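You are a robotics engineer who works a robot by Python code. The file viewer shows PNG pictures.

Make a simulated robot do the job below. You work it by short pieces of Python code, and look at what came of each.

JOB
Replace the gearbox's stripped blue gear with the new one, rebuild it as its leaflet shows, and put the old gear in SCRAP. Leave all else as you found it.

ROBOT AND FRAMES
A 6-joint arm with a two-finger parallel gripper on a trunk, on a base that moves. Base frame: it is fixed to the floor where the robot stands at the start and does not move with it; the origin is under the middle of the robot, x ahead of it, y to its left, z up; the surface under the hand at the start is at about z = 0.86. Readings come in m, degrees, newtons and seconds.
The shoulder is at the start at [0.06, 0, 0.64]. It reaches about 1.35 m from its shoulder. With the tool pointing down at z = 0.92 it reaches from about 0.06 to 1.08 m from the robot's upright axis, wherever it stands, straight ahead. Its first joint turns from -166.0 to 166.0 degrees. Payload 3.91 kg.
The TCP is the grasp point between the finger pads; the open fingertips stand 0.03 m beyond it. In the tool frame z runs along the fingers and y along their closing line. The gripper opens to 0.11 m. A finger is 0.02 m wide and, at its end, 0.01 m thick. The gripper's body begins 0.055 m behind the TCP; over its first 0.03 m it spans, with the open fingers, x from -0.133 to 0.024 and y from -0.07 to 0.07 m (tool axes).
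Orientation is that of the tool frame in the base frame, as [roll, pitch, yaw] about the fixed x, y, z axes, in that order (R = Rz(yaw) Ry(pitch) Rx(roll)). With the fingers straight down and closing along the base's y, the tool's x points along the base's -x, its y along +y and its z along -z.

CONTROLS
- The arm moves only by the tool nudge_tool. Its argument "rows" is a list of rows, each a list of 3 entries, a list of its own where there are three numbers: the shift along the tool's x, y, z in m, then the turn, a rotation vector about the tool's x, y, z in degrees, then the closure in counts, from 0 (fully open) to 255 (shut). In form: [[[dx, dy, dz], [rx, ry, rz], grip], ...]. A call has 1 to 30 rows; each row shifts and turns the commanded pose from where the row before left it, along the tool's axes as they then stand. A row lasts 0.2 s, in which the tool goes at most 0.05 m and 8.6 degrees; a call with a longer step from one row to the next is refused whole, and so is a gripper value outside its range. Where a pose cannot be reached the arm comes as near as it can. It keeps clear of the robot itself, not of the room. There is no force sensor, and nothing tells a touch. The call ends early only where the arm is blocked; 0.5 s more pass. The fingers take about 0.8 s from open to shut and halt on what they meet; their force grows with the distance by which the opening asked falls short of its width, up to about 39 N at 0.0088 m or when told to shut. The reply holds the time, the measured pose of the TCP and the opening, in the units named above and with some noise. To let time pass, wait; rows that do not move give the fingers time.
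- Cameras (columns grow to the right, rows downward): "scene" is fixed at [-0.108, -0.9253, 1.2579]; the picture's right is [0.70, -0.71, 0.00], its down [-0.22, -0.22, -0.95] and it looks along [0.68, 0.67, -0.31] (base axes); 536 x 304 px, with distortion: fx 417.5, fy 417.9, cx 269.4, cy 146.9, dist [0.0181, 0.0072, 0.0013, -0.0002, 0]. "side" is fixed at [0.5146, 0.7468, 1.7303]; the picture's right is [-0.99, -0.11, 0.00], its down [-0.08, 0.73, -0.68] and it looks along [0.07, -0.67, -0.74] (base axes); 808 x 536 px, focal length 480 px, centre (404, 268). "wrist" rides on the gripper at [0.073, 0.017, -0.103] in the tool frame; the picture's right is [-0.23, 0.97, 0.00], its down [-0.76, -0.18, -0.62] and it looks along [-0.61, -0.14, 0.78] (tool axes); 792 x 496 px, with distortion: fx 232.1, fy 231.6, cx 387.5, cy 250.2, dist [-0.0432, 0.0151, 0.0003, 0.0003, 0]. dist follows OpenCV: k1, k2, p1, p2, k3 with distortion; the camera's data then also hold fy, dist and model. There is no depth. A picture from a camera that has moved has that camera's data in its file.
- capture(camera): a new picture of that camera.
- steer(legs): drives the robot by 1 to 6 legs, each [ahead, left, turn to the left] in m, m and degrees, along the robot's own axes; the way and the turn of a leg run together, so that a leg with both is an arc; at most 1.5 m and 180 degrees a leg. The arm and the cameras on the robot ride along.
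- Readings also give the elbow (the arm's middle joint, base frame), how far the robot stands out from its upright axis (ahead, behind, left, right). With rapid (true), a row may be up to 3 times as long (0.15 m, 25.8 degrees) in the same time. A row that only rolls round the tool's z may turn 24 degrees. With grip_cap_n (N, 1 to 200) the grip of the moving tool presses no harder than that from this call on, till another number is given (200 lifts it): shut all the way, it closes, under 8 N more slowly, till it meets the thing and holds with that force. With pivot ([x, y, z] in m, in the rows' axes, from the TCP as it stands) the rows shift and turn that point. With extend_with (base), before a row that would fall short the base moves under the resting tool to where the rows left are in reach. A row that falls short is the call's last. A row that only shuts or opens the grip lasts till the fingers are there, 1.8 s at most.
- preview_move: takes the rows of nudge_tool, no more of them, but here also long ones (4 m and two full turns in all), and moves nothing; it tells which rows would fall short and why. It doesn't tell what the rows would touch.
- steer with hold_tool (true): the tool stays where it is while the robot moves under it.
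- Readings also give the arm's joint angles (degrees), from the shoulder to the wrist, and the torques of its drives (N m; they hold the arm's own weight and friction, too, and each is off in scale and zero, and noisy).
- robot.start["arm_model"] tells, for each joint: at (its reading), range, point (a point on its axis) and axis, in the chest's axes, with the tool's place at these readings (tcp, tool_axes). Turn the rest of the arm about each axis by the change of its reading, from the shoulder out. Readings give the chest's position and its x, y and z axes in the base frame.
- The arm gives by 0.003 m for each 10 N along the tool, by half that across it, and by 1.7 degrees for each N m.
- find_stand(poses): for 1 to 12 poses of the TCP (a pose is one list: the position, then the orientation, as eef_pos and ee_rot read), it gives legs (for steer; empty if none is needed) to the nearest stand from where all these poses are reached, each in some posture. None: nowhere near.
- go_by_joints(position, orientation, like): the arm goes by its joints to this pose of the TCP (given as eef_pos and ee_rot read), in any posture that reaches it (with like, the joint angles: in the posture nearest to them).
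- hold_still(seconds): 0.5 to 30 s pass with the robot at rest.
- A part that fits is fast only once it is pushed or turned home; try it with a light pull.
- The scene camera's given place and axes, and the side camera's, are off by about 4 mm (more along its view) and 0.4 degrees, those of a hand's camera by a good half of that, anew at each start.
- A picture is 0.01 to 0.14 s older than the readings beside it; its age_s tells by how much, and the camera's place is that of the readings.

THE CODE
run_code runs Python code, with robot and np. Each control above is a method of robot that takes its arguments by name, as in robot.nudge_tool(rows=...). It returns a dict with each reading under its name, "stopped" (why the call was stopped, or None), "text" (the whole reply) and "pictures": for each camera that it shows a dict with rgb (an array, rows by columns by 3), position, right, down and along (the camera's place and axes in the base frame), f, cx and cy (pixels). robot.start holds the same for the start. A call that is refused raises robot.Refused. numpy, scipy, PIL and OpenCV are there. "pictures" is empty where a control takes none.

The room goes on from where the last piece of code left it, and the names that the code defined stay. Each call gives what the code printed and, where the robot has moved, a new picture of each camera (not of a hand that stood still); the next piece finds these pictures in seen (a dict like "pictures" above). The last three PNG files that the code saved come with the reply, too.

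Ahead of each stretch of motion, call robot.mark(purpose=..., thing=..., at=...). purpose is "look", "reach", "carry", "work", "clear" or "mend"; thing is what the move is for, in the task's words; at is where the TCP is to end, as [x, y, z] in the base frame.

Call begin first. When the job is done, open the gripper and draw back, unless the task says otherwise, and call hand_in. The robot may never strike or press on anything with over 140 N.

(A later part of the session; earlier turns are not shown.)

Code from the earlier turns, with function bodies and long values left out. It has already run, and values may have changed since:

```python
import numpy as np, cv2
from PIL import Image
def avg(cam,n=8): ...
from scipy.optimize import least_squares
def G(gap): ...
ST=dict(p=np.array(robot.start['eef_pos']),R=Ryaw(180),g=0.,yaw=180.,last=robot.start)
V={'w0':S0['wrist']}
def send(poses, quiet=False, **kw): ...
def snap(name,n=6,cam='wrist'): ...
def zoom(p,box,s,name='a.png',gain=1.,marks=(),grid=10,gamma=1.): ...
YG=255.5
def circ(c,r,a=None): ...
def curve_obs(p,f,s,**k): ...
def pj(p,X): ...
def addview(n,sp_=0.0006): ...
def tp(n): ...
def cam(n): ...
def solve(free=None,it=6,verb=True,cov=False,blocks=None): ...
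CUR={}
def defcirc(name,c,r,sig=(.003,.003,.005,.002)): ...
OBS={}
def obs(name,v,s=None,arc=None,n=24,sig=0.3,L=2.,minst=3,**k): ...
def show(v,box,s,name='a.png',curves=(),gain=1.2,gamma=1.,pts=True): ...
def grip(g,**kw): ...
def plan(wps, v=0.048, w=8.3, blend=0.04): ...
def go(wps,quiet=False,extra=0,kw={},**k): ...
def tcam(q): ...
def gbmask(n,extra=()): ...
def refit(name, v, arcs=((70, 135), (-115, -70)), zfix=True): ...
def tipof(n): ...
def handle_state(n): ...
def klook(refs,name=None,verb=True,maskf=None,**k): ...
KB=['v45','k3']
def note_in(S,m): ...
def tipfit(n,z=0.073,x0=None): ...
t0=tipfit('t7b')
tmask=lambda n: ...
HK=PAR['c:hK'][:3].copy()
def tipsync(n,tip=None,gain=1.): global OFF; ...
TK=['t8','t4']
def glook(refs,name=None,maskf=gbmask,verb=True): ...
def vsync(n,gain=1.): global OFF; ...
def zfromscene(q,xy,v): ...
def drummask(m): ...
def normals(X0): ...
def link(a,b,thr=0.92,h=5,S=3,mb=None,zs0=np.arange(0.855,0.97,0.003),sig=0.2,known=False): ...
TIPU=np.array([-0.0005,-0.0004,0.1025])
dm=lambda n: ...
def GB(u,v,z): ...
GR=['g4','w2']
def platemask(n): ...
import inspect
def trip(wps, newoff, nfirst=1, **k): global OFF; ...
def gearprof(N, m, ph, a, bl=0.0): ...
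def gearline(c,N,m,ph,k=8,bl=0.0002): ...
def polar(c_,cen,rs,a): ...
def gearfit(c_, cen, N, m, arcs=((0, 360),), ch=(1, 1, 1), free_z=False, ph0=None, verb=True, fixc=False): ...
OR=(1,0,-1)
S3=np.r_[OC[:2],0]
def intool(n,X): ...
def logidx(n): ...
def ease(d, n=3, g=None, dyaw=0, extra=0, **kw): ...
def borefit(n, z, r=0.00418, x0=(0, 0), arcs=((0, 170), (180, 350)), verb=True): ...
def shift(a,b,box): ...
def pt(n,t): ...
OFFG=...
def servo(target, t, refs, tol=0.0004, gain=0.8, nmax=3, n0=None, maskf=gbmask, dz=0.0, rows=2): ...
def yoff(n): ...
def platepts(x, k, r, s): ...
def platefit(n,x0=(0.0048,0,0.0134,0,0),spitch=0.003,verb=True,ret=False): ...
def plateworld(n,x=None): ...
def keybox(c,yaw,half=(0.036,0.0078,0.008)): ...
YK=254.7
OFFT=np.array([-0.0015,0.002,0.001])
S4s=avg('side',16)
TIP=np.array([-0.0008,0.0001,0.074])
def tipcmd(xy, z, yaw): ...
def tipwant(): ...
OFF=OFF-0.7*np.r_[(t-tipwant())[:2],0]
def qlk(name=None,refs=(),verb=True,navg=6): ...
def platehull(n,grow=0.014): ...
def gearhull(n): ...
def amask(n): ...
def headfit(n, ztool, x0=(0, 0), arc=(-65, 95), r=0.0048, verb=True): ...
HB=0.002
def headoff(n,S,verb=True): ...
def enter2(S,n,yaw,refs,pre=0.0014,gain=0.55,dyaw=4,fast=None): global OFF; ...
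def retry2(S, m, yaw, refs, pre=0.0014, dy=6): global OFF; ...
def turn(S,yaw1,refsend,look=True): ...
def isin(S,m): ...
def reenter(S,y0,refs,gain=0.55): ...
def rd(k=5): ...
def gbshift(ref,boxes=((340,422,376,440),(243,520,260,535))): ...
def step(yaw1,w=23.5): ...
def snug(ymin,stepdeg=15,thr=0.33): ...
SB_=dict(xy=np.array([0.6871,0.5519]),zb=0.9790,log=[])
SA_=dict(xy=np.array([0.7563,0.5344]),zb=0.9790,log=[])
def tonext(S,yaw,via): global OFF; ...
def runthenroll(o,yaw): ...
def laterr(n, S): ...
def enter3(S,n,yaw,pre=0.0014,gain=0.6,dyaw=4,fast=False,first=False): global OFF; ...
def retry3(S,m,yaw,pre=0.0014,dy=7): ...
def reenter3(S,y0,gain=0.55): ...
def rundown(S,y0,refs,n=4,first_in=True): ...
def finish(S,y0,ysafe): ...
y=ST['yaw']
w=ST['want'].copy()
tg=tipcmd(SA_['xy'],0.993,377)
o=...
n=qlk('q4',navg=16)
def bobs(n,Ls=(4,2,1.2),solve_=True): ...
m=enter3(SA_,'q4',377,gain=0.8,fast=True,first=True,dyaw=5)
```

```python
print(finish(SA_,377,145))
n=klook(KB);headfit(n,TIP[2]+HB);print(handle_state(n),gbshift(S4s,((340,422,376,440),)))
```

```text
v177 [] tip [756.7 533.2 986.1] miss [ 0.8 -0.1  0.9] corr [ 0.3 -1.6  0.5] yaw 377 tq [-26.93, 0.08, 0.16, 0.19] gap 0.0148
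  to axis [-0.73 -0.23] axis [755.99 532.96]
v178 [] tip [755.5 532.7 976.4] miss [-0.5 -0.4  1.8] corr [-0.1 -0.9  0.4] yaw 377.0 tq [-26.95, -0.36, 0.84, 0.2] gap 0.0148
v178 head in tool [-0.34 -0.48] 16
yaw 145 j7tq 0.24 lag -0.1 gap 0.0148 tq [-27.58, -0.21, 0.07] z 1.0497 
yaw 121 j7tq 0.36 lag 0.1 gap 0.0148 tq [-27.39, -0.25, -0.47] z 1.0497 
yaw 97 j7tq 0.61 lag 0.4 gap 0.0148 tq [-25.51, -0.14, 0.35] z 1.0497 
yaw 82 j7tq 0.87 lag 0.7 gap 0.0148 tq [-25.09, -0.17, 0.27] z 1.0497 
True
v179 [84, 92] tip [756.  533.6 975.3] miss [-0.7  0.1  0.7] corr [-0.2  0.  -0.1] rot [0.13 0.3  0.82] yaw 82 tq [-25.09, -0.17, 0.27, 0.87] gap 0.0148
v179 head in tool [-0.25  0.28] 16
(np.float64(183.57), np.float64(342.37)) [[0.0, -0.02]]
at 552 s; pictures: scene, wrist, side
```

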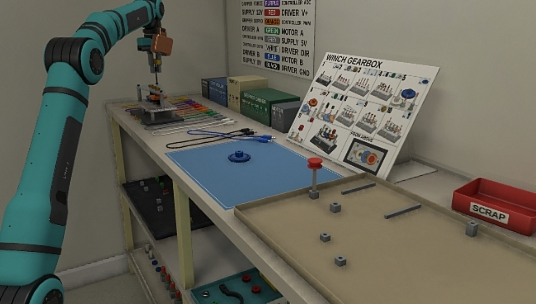

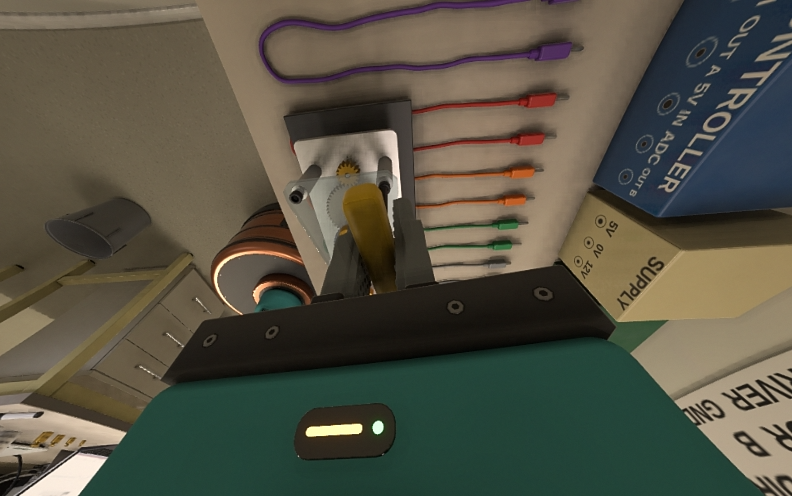

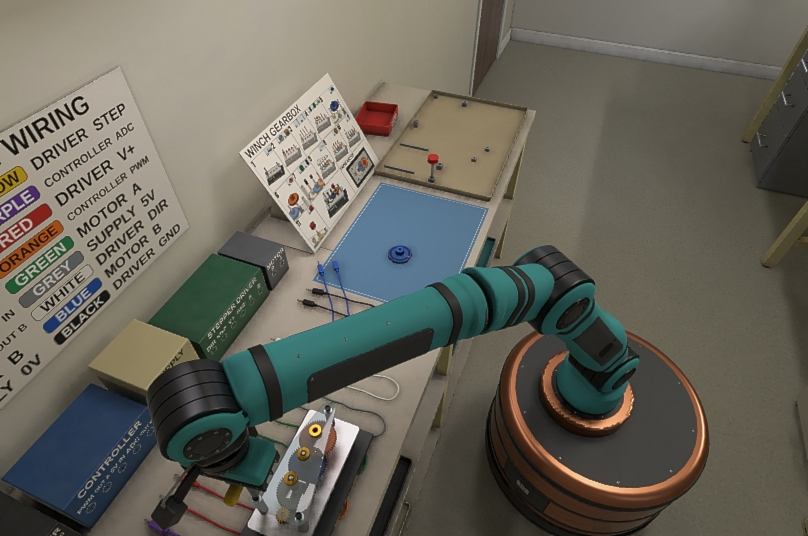

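```python
robot.mark(purpose='carry',thing='hex key',at=[0.6311,-0.7129,0.937])
y=ST['yaw'];w=ST['want'].copy();tg=tipcmd(HK[:2],0,YK)*[1,1,0]
trip([(w+[0,0,0.002],y+3,255,0.004),(w+[0,0,0.012],y+3,255,0.008),(w+[0,0,0.05],y+12,255,0.025),(np.array([0.64,0.05,1.11]),175),(np.array([0.61,-0.45,1.10]),245),(tg+[0,0,1.06],YK),(tg+[0,0,0.99],YK,None,0.025),(tg+[0,0,0.974],YK,None,0.008)],OFFT,blend=0.05,nfirst=3)
n=glook(TK+['t3'],'t20',maskf=tmask);V[n].update({k:v for k,v in avg('wrist',12).items() if k in('rgb','f32')})
tf=tipfit(n)-t0;print('tip (at 0.073)',np.round(tf*1e3,2),handle_state(n))
x=refit('hK',n,arcs=((0,170),(180,350)));print(np.round(x*1e3,2),intool(n,x))
show(n,(360,155,405,205),14,'a.png',curves=['hK'],gain=1.5,pts=False)
S5s=avg('side',16);zoom(S5s,(240,395,380,536),7,'b.png',gain=1.2);
```

```text
t 561.1 pos [0.6303, -0.7142, 0.9742] want [ 0.631  -0.7137  0.974 ] gap 0.0148 stopped None tq [1.34, -53.09, 0.03, -28.23, -0.02, -0.23, 0.24]
t20 [27, 23, 22] tcp [ 630.7 -713.4  973.5] miss [-0.2  0.3 -0.5] corr [-0.1  0.8 -0.1] rot [-0.04 -0.07 -0.01] yaw 254.7 tq [-28.23, -0.02, -0.23, 0.24] gap 0.0148
tip (at 0.073) [-0.97  0.09] (np.float64(184.61), np.float64(343.2))
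[ 631.36 -712.49  884.21] [-1.07 -0.23 89.33]
at 561 s; pictures: scene, wrist, side, a.png, b.png
```

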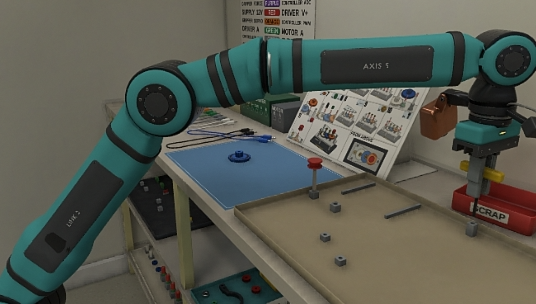

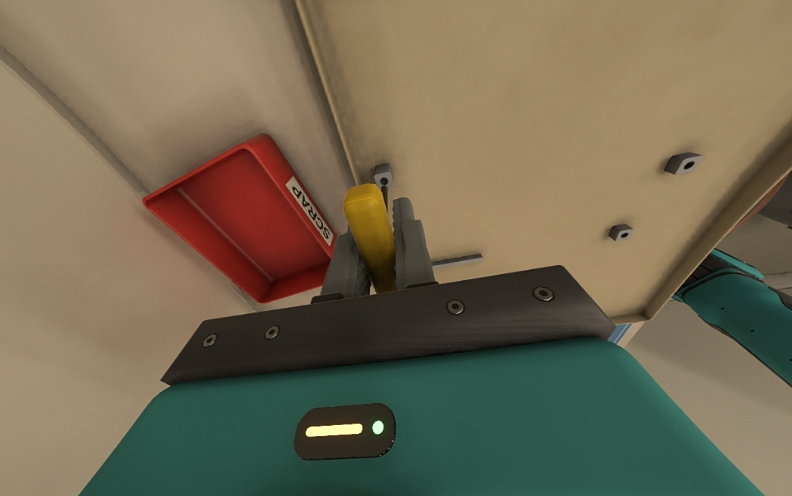

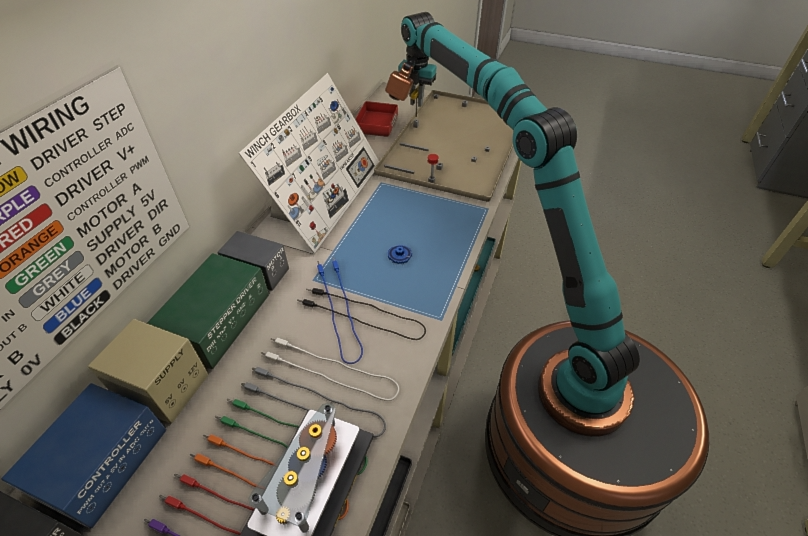

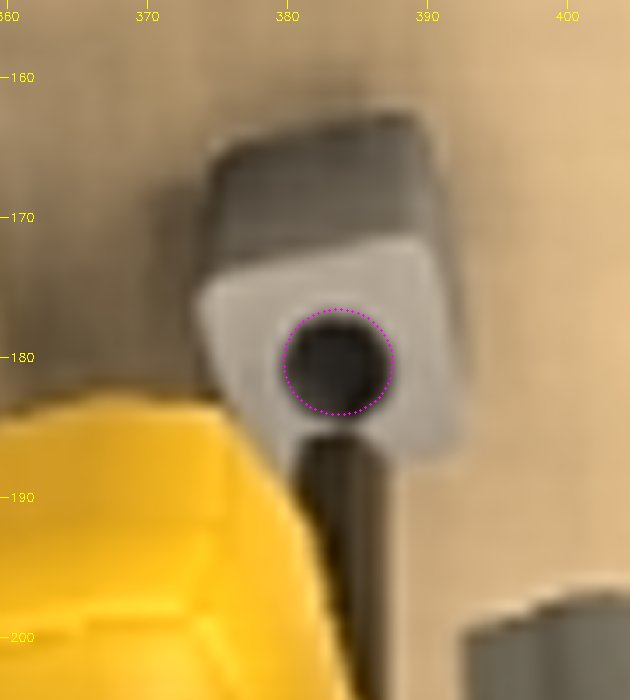

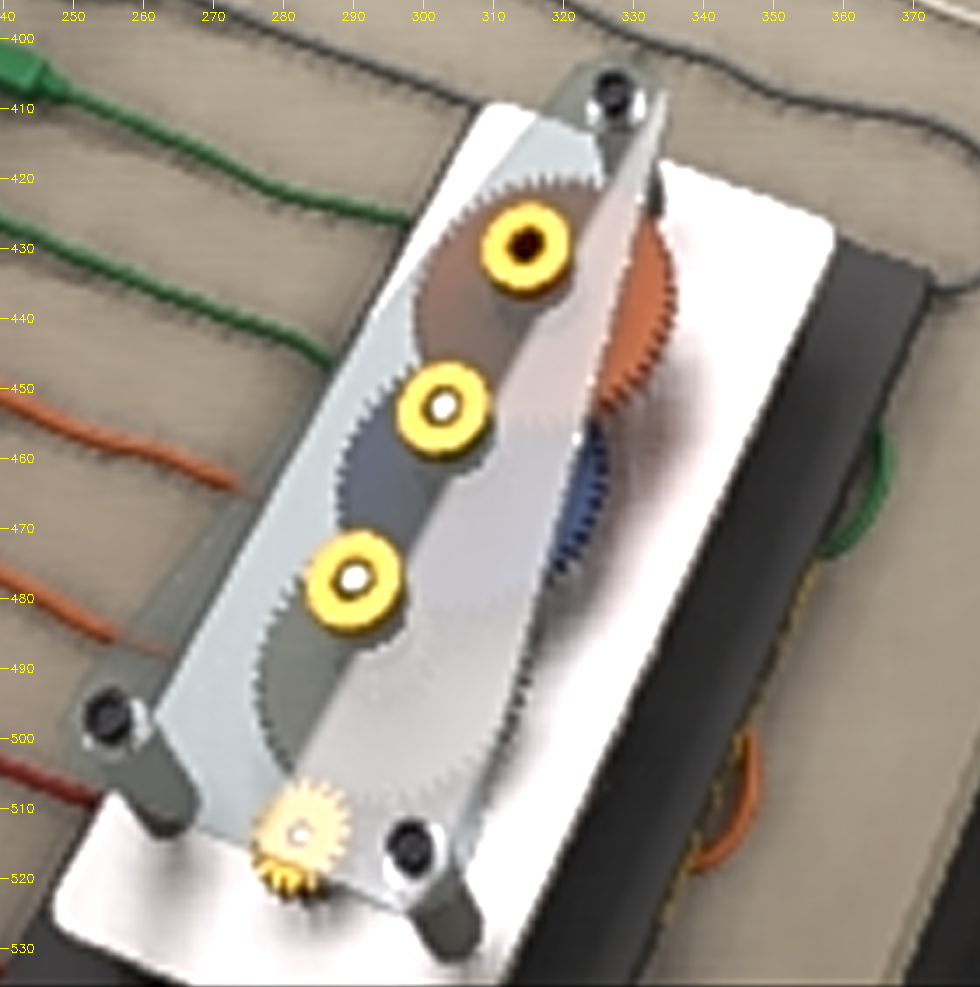

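```python
TIP=np.array([-0.0013,0.0001,0.074])
d=x-tipof('t20');print(np.round(d*1e3,2))
p0=ST['p'].copy();R0=ST['R'];dl=np.r_[0.6*d[:2],0]
r=send([(p0+dl+[0,0,z],R0,255) for z in(-0.004,-0.009,-0.013,-0.0155,-0.0175,-0.0195)],quiet=True)
n=glook(TK+['t3'],'t21',maskf=tmask,verb=False);t=tipof(n);print(np.round(t*1e3,1),r['joint torques'])
if t[2]<0.8815 and r['joint torques'][3]<-26.5:
    r=ease([0,0,0.9378-tp(n)[0][2]],4)
    n=glook(TK,'t22',maskf=tmask,verb=False);print(np.round(tp(n)[0]*1e3,1),r['joint torques'])
zoom(V[n],(300,130,480,310),4,'a.png',grid=20,gain=1.3);
```

```text
[  0.28  -0.32 -15.33]
[ 630.7 -712.8  880.4] [1.65, -53.28, -0.16, -28.08, -0.12, -0.03, 0.34]
[ 629.9 -714.   938.3] [5.53, -52.47, -0.47, -26.82, -0.65, 0.58, 0.28]
at 564 s; pictures: scene, wrist, side, a.png
```

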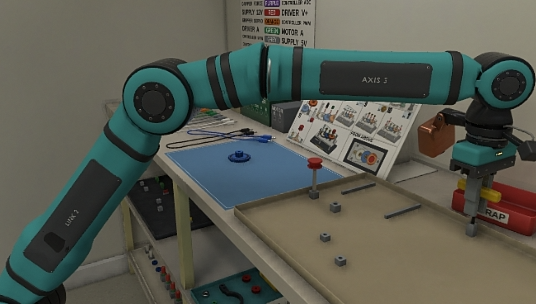

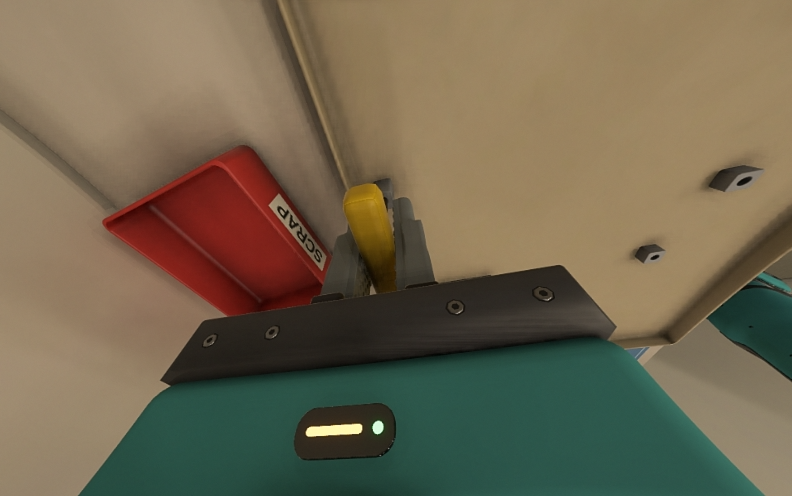

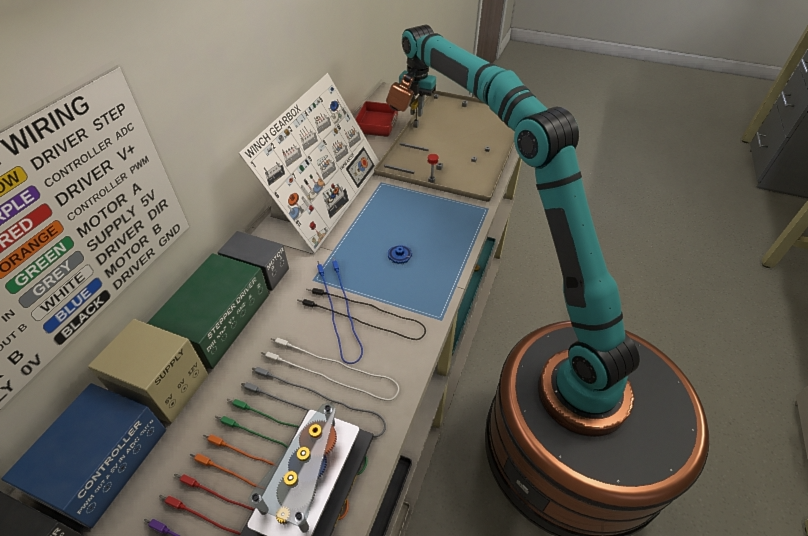

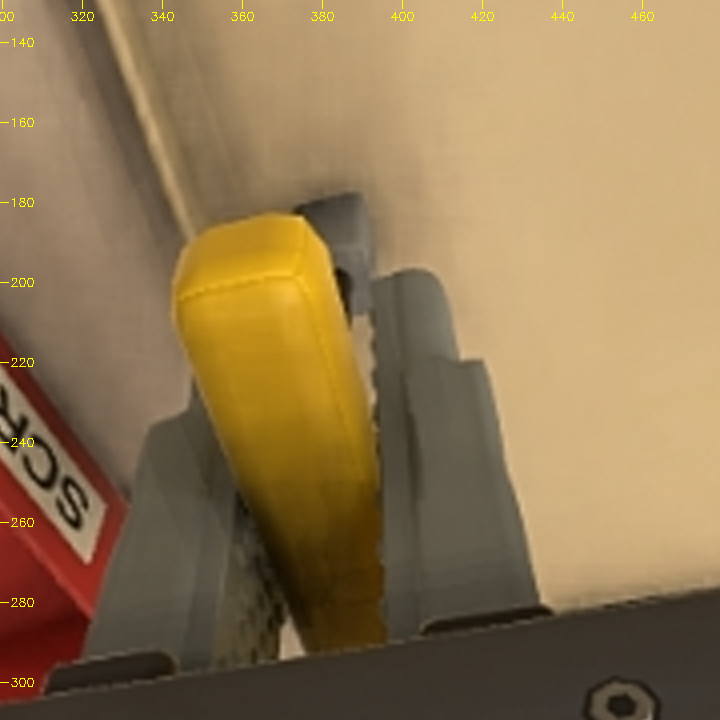

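```python
robot.mark(purpose='clear',thing='hex key',at=[0.6311,-0.7129,1.01])
grip(G(0.04));snap('t23');addview('t23')
robot.mark(purpose='reach',thing='red drum',at=[0.5567,-0.4106,0.964])
H1_=np.array([0.5567,-0.4106,0]);ST['want']=ST['p']-OFF
OFFT1=np.array([-0.0015,0.0015,0.0])
trip([(ST['want']+[0,0,0.085],YK,G(0.04),0.035),(H1_+[0,0,1.03],YG,G(0.056)),(H1_+[0,0,0.995],YG,None,0.015)],OFFT1,blend=0.03)
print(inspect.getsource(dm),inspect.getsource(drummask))
n=glook(['t9'],'u1',maskf=lambda n:dm(n));V[n].update({k:v for k,v in avg('wrist',12).items() if k in('rgb','f32')})
defcirc('du',H1_+[0,0,0.950],0.0157)
show(n,(310,130,460,280),6,'a.png',curves=['du','h1'],gain=1.3,pts=False);
```

```text
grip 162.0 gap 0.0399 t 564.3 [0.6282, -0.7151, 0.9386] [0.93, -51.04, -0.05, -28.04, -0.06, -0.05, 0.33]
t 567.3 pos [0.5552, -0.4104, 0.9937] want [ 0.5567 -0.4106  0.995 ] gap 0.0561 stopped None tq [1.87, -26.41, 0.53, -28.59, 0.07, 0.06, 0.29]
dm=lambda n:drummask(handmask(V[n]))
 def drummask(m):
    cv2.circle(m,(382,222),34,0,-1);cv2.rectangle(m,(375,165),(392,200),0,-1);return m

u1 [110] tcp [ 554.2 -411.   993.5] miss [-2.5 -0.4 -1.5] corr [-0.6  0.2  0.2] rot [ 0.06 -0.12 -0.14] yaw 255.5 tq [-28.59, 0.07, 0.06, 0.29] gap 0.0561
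at 567 s; pictures: scene, wrist, side, a.png
```

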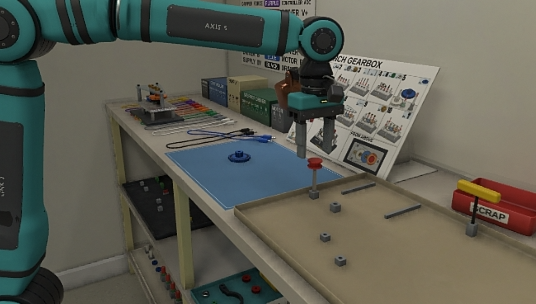

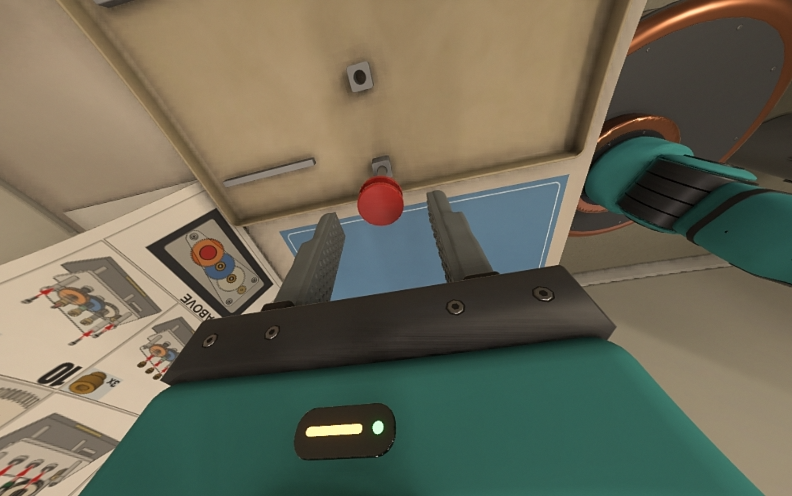

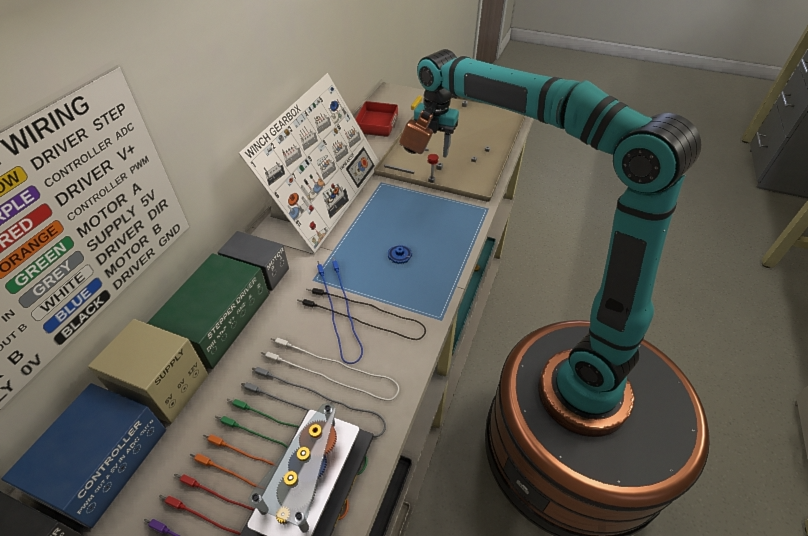

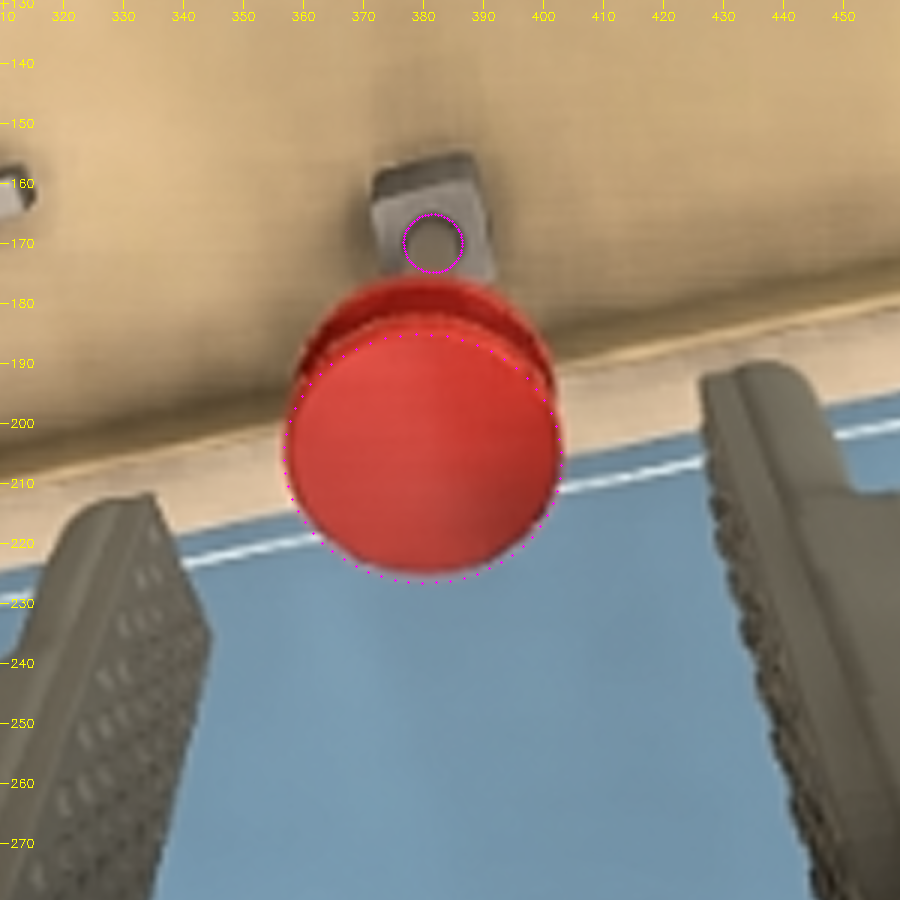

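```python
def drumfit(n,z,x0=(0,0),verb=True):
    c=tcam(V[n]);x=np.array(x0,float);s=np.arctan2(0.017,0.073)+np.radians(np.linspace(115,245,18))
    for L in(3,2,1.3):
        e,nn,st=curve_obs(c,lambda s:circ([x[0],x[1],z],0.0157,s),s,L=L,ch=(1,-.5,-.5));ok=st>8
        x=least_squares(lambda x:((pj(c,circ([x[0],x[1],z],0.0157,s))-e)*nn).sum(1)*ok/0.25,x,x_scale=1e-3,loss='soft_l1').x
    p,R=tp(n);w=p+R@np.r_[x,z]
    if verb: print(n,'drum in tool',np.round(np.r_[x,z]*1e3,2),'world',np.round(w*1e3,2))
    return np.r_[x,z],w
for v in('g2','g3','t9','t10','v80','t11'): drumfit(v,0.014)
t,wd=drumfit('u1',tp('u1')[0][2]-0.9495,x0=(0,-0.002))
vsync('u1',0.85)
tg=np.r_[wd[:2],0]
go([(tg+[0,0,0.975],YG,G(0.046),0.012),(tg+[0,0,0.964],YG,None,0.006)],blend=0.003)
n=glook(['t9'],'u2',maskf=dm);V[n].update({k:v for k,v in avg('wrist',12).items() if k in('rgb','f32')})
for z in(0.9485,0.9495,0.9505):
    drumfit('u1',tp('u1')[0][2]-z,x0=(0,-0.002));drumfit('u2',tp('u2')[0][2]-z)
Image.fromarray(np.hstack([zoom(V[v],(330,160,440,270),7,None,gain=1.3) for v in('t11','u2')])).save('a.png')
```

```text
g2 drum in tool [ 0.15 -0.01 14.  ] world [691.26 424.94 998.29]
g3 drum in tool [ 0.16 -0.02 14.  ] world [ 692.6   424.91 1100.19]
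t9 drum in tool [-0.05 -0.06 14.  ] world [ 559.54 -410.56 1002.43]
t10 drum in tool [-0.04 -0.08 14.  ] world [ 555.23 -412.11  972.91]
v80 drum in tool [-0.02 -0.11 14.  ] world [ 556.02 -411.25  959.89]
t11 drum in tool [-0.03 -0.1  14.  ] world [ 556.37 -411.58  949.87]
u1 drum in tool [-0.13 -2.13 43.96] world [ 556.36 -411.37  949.5 ]
n 5 t 568.8 pos [ 557.2 -411.1  964.5] miss [0.9 0.3 0.5] rot [-0.09 -0.23 -0.19] gap 0.0461 j7 -115.2 tq [1.45, -26.97, -0.01, -28.51, 0.13, -0.14, 0.34]
u2 [94] tcp [ 556.5 -411.8  964.5] miss [ 0.1 -0.4  0.5] corr [-0.7 -0.7  0. ] rot [-0.15 -0.27 -0.18] yaw 255.5 tq [-28.51, 0.13, -0.14, 0.34] gap 0.0461
u1 drum in tool [-0.77 -2.3  44.96] world [ 556.69 -410.79  948.51]
u2 drum in tool [-1.28  0.18 16.  ] world [ 556.72 -410.55  948.5 ]
u1 drum in tool [-0.13 -2.13 43.96] world [ 556.36 -411.37  949.5 ]
u2 drum in tool [-0.48  0.4  15.  ] world [ 556.3  -411.26  949.5 ]
u1 drum in tool [ 0.48 -1.93 42.96] world [ 556.01 -411.91  950.5 ]
u2 drum in tool [ 0.33  0.59 14.  ] world [ 555.91 -411.99  950.5 ]
at 569 s; pictures: scene, wrist, side, a.png
```

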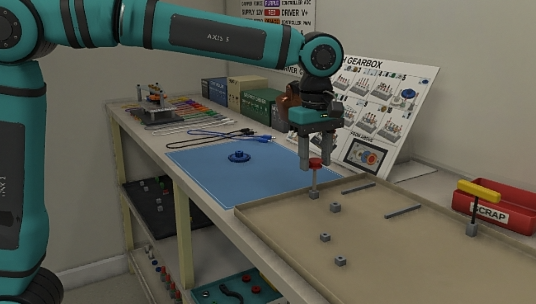

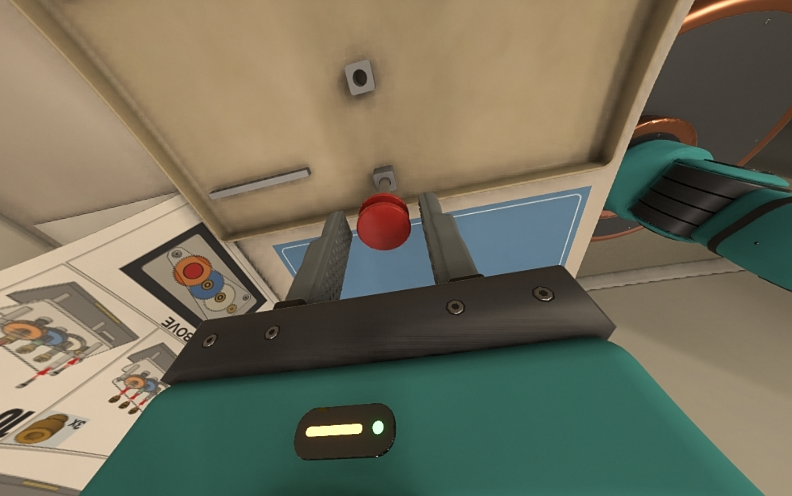

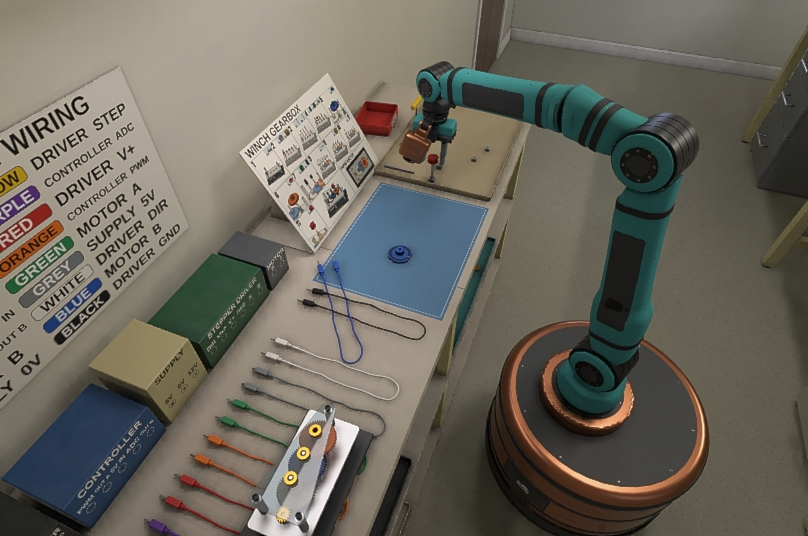

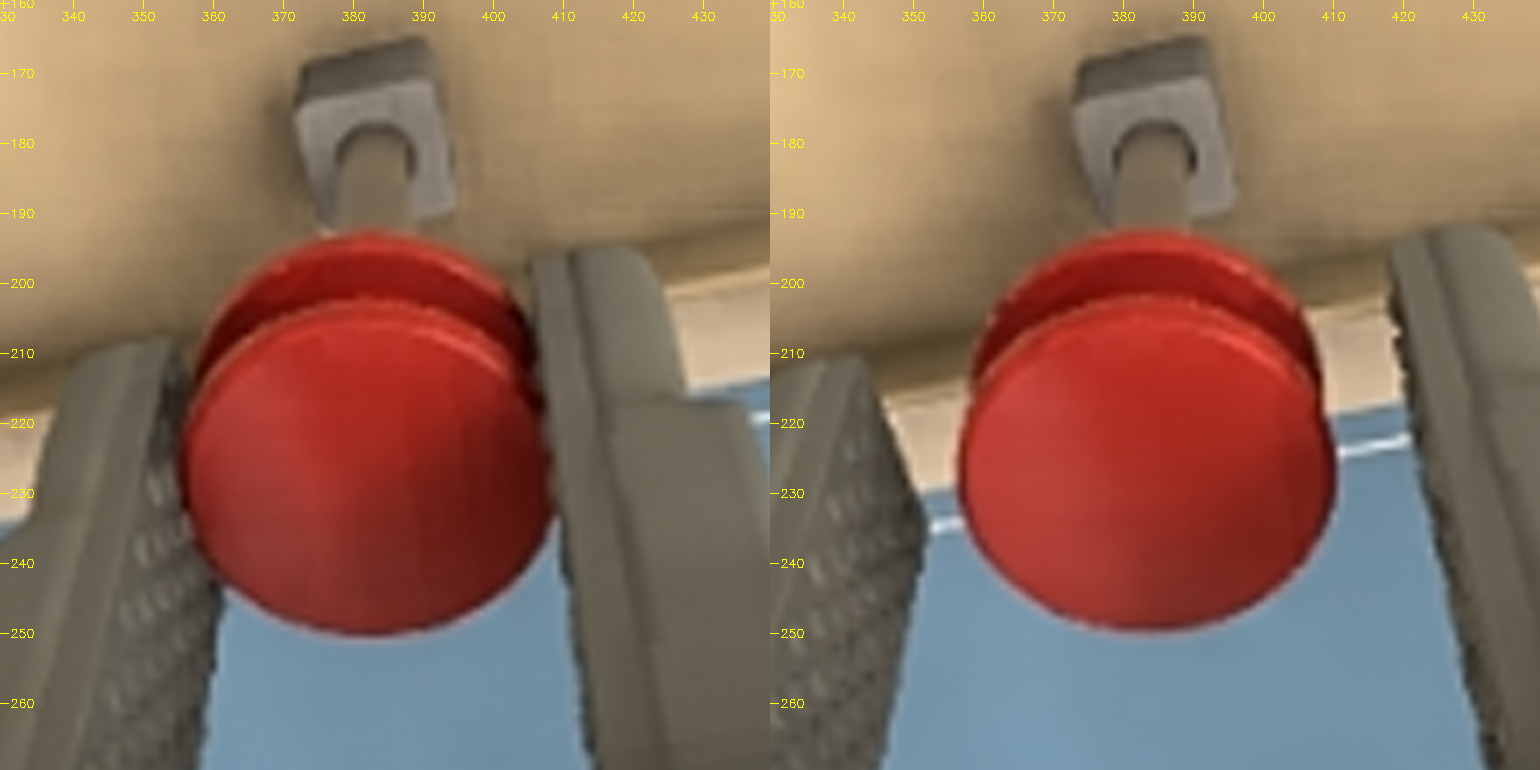

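```python
grip(255)
n=glook(['t9'],'u3',maskf=dm);drumfit(n,0.0147)
robot.mark(purpose='carry',thing='red drum',at=[0.6918,0.4253,1.0125])
ST['want']=tp(n)[0];OFF=ST['p']-ST['want'];w=ST['want'].copy()
go([(w+[0,0,0.02],YG,None,0.008),(w+[0,0,0.052],YG,None,0.018)],blend=0.003)
n=glook(['t9'],'u4',maskf=dm);V[n].update({k:v for k,v in avg('wrist',16).items() if k in('rgb','f32')});drumfit(n,0.0147)
def stipfit(n,z,verb=True):
    c=tcam(V[n]);x=np.array([-0.0005,-0.0004]);s=np.arctan2(0.017,0.073)+np.radians(np.linspace(-90,90,14))
    for L in(2,1.5,1.2):
        e,nn,st=curve_obs(c,lambda s:circ([x[0],x[1],z-0.001],0.004,s),s,L=L);ok=st>4
        x=least_squares(lambda x:((pj(c,circ([x[0],x[1],z-0.001],0.004,s))-e)*nn).sum(1)*ok/0.25,x,x_scale=1e-3,loss='soft_l1').x
    if verb: print(n,'shaft tip in tool',np.round(x*1e3,2),ok.sum())
    return x
stipfit('t9',0.1025);stipfit('t10',0.1025);stipfit('u4',0.1032)
Image.fromarray(np.hstack([zoom(V[v],(360,145,405,205),14,None,gain=1.5) for v in('t9','u4')])).save('a.png')
```

```text
grip 255 gap 0.0305 t 569.8 [0.5565, -0.4111, 0.9644] [1.3, -26.38, 0.17, -27.92, 0.06, -0.12, 0.27]
u3 [96] tcp [ 556.3 -411.5  964.2] miss [-0.1 -0.1  0.2] corr [-0.7 -0.8  0. ] rot [-0.06 -0.19 -0.16] yaw 255.5 tq [-27.92, 0.06, -0.12, 0.27] gap 0.0305
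u3 drum in tool [-0.37 -0.06 14.7 ] world [ 556.49 -411.19  949.5 ]
n 6 t 571.5 pos [ 556.9 -411.5 1016.9] miss [0.6 0.  0.7] rot [-0.01 -0.19 -0.23] gap 0.0305 j7 -115.2 tq [1.75, -26.8, -0.32, -28.0, 0.0, -0.1, 0.27]
u4 [120] tcp [ 556.1 -412.2 1016.7] miss [-0.2 -0.6  0.5] corr [-0.8 -0.7 -0.2] rot [-0.06 -0.2  -0.17] yaw 255.5 tq [-28.0, 0.0, -0.1, 0.27] gap 0.0305
u4 drum in tool [-0.36 -0.1  14.7 ] world [ 556.3  -411.84 1002.03]
t9 shaft tip in tool [0.54 1.15] 8
t10 shaft tip in tool [ 1.41 -0.43] 14
u4 shaft tip in tool [-0.94  0.39] 13
at 572 s; pictures: scene, wrist, side, a.png
```

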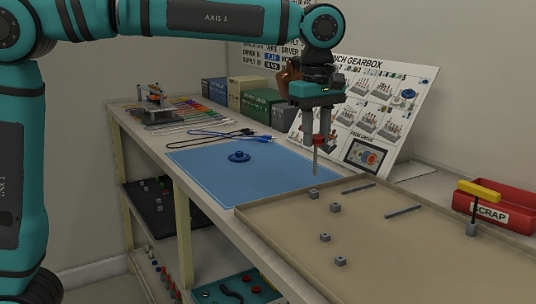

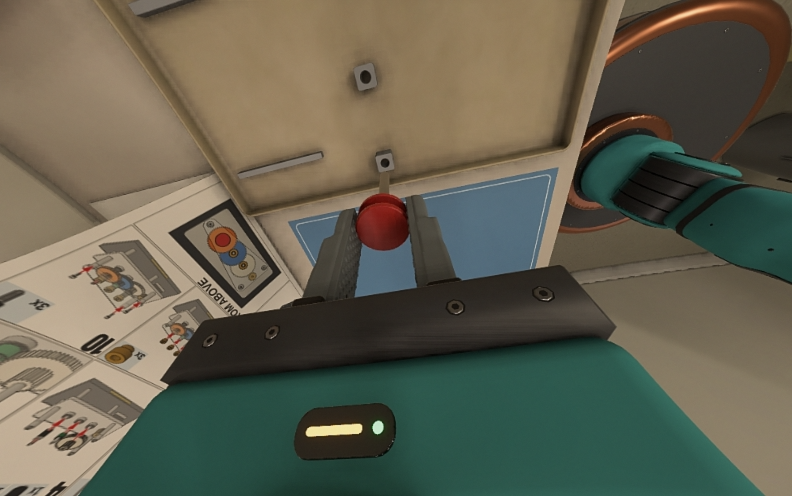

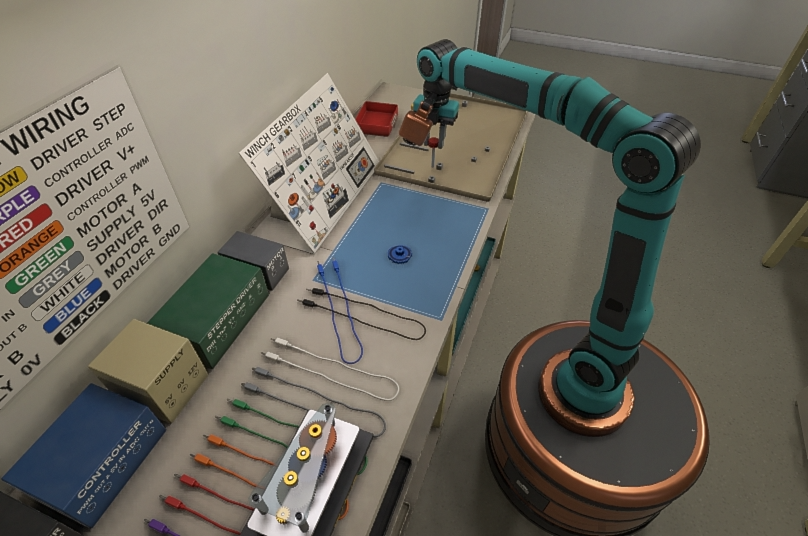

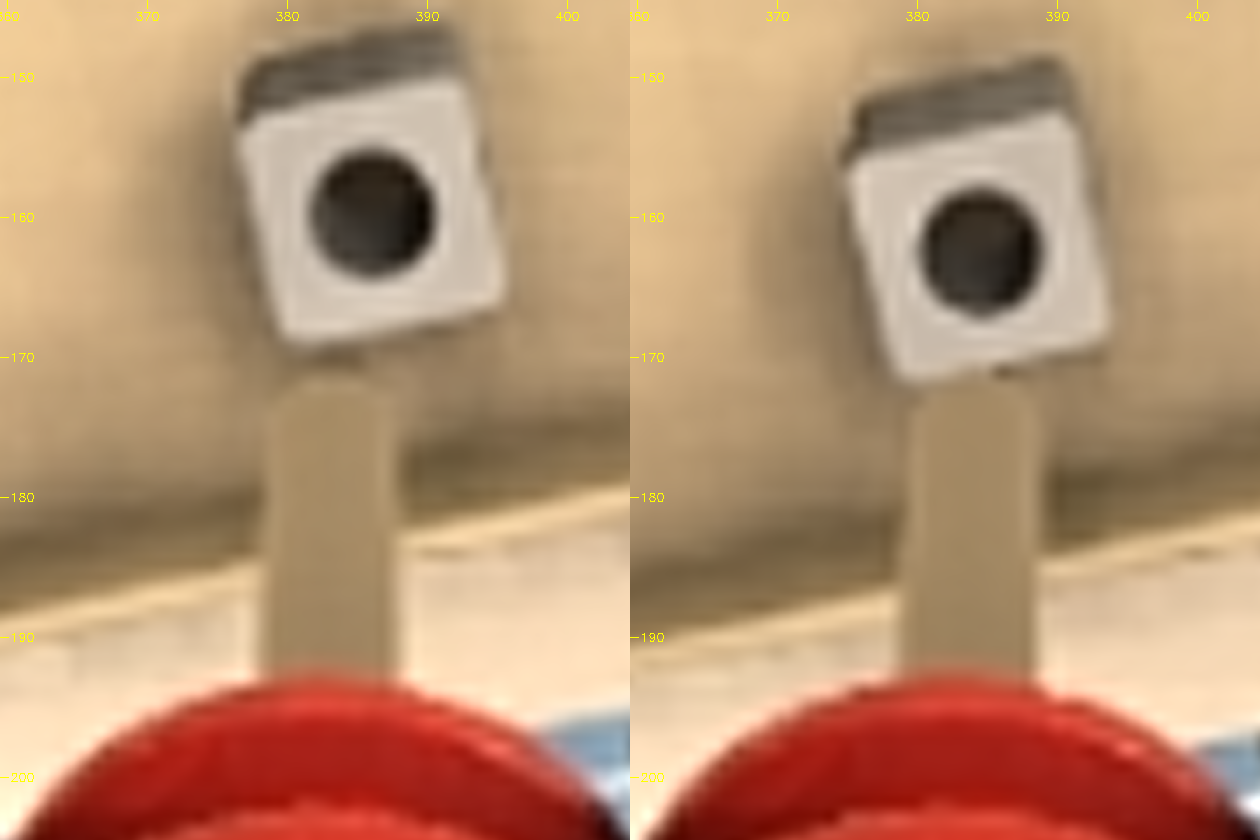

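```python
TIP=np.array([-0.0009,0.0003,0.1032]);AX=np.array([0.69175,0.42535])
tg=tipcmd(AX,0,YG)*[1,1,0]
trip([(ST['want']+[0.003,0.02,0.035],YG),(np.array([0.62,0.0,1.11]),YG),(tg+[0,0,1.125],YG),(tg+[0,0,1.099],YG,None,0.01)],OFFG,blend=0.05)
n=glook(GR,'u5',maskf=lambda n:drummask(gbmask(n)));V[n].update({k:v for k,v in avg('wrist',16).items() if k in('rgb','f32')});drumfit(n,0.0147)
x=stipfit(n,0.1032);stipfit('g3',0.1025)
b3=refit('B3',n,arcs=((-100,-60),(60,100)));print('B3',np.round(b3*1e3,2),'tip',np.round(tipof(n)*1e3,2))
gearfit(cam(n),S3+[0,0,0.9515],48,0.00124,ch=OR,arcs=((165,345),));gearfit(cam('g3'),S3+[0,0,0.9515],48,0.00124,ch=OR,arcs=((165,345),))
print('g3 tip',np.round(pt('g3',TIPU)*1e3,2),np.round(refit('B3','g3',arcs=((-100,-60),(60,100)))*1e3,2))
s=np.linspace(0,6.28,30)
Image.fromarray(np.hstack([zoom(V[v],(350,125,420,205),10,None,gain=1.3,marks=[(pj(cam(v),CUR['B3'][1](s)),(255,0,255)),(pj(tcam(V[v]),circ(t-[0,0,0.001],0.004,s)),(0,255,0))]) for v,t in(('g3',TIPU),(n,TIP))])).save('a.png')
```

```text
t 577.2 pos [0.6909, 0.4231, 1.0962] want [0.6918 0.4244 1.099 ] gap 0.0305 stopped None tq [1.47, -38.91, -0.58, -27.93, -0.11, -0.43, 0.29]
u5 [90, 115] tcp [ 690.6  422.7 1096.5] miss [-1.2 -1.7 -2.5] corr [ 0.1 -0.   0.1] rot [-0.14 -0.14 -0.19] yaw 255.5 tq [-27.93, -0.11, -0.43, 0.29] gap 0.0305
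u5 drum in tool [-0.29  0.08 14.7 ] world [ 690.62  422.94 1081.8 ]
u5 shaft tip in tool [-1.07  0.44] 14
g3 shaft tip in tool [-0.83 -0.54] 13
B3 [691.64 424.23 980.8 ] tip [690.78 423.35 993.3 ]
cen [692.05 424.8  951.5 ] phase 6.19 mad mm 0.19 amp 1.2
cen [691.1  424.73 951.5 ] phase 0.91 mad mm 0.18 amp 1.0
g3 tip [ 692.96  425.31 1011.68] [691.18 423.47 980.8 ]
at 577 s; pictures: scene, wrist, side, a.png
```

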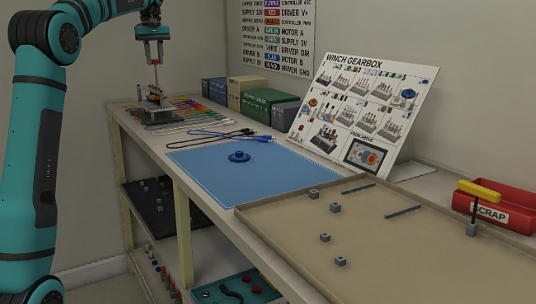

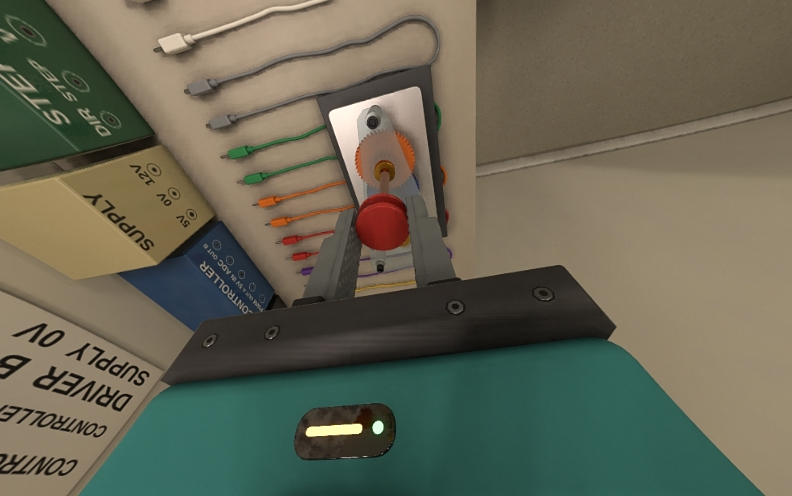

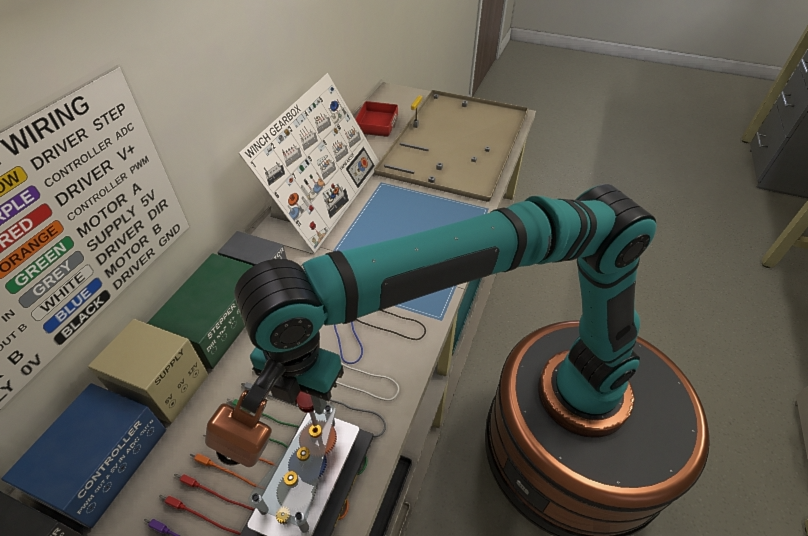

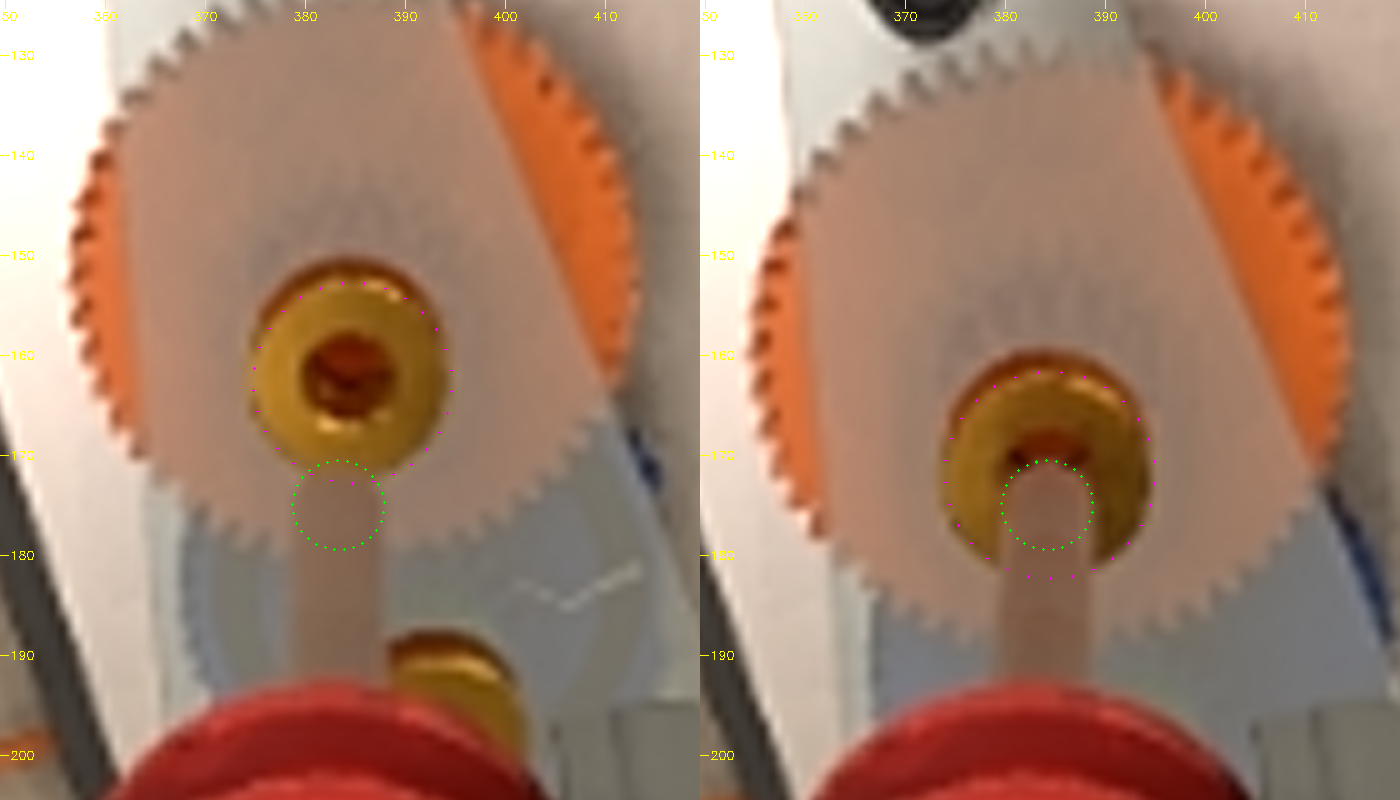

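```python
TIP=np.array([-0.001,0.0004,0.1032]);AX=np.array([0.69185,0.4253])
um=lambda n:drummask(gbmask(n))
d=np.r_[AX,0]-tipof('u5');z0=tipof('u5')[2]
p0=ST['p'].copy();R0=ST['R'];dl=np.r_[0.85*d[:2],0]
robot.mark(purpose='work',thing='red drum',at=[0.6916,0.4244,1.0125])
r=send([(p0+dl*f+[0,0,z-z0],R0,255) for f,z in((.5,0.991),(1,0.987),(1,0.9835),(1,0.981),(1,0.9785),(1,0.976))],quiet=True)
def ustat():
    n=glook(GR,maskf=um,verb=False);t=tipof(n);print(n,'tip',np.round(t*1e3,1),'tcp',np.round(tp(n)[0]*1e3,1),ST['last']['joint torques'][3:],'drum',np.round(drumfit(n,0.0147,verb=False)[0]*1e3,2));return n,t
n,t=ustat();goal=0.976
for zs in([0.972,0.9675,0.965,0.9625,0.960],[0.954,0.947,0.9435,0.941,0.938],[0.932,0.925,0.921,0.9185,0.916]):
    if t[2]-goal>0.0017 or ST['last']['joint torques'][3]>-25.5: print('resistance');break
    p0=ST['p'].copy();dl=np.r_[0.4*(AX-t[:2]),0];goal=zs[-1]
    r=send([(p0+dl+[0,0,z-t[2]],R0,255) for z in zs],quiet=True);n,t=ustat()
zoom(V[n],(320,110,450,280),5,'a.png',gain=1.3);zoom(avg('side',8),(240,380,380,536),6,'b.png',gain=1.2);
```

```text
v188 tip [692.  425.1 977.7] tcp [ 691.8  424.2 1080.9] [-27.97, -0.02, -0.24, 0.3] drum [-0.31  0.03 14.7 ]
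resistance
at 579 s; pictures: scene, wrist, side, a.png, b.png
```

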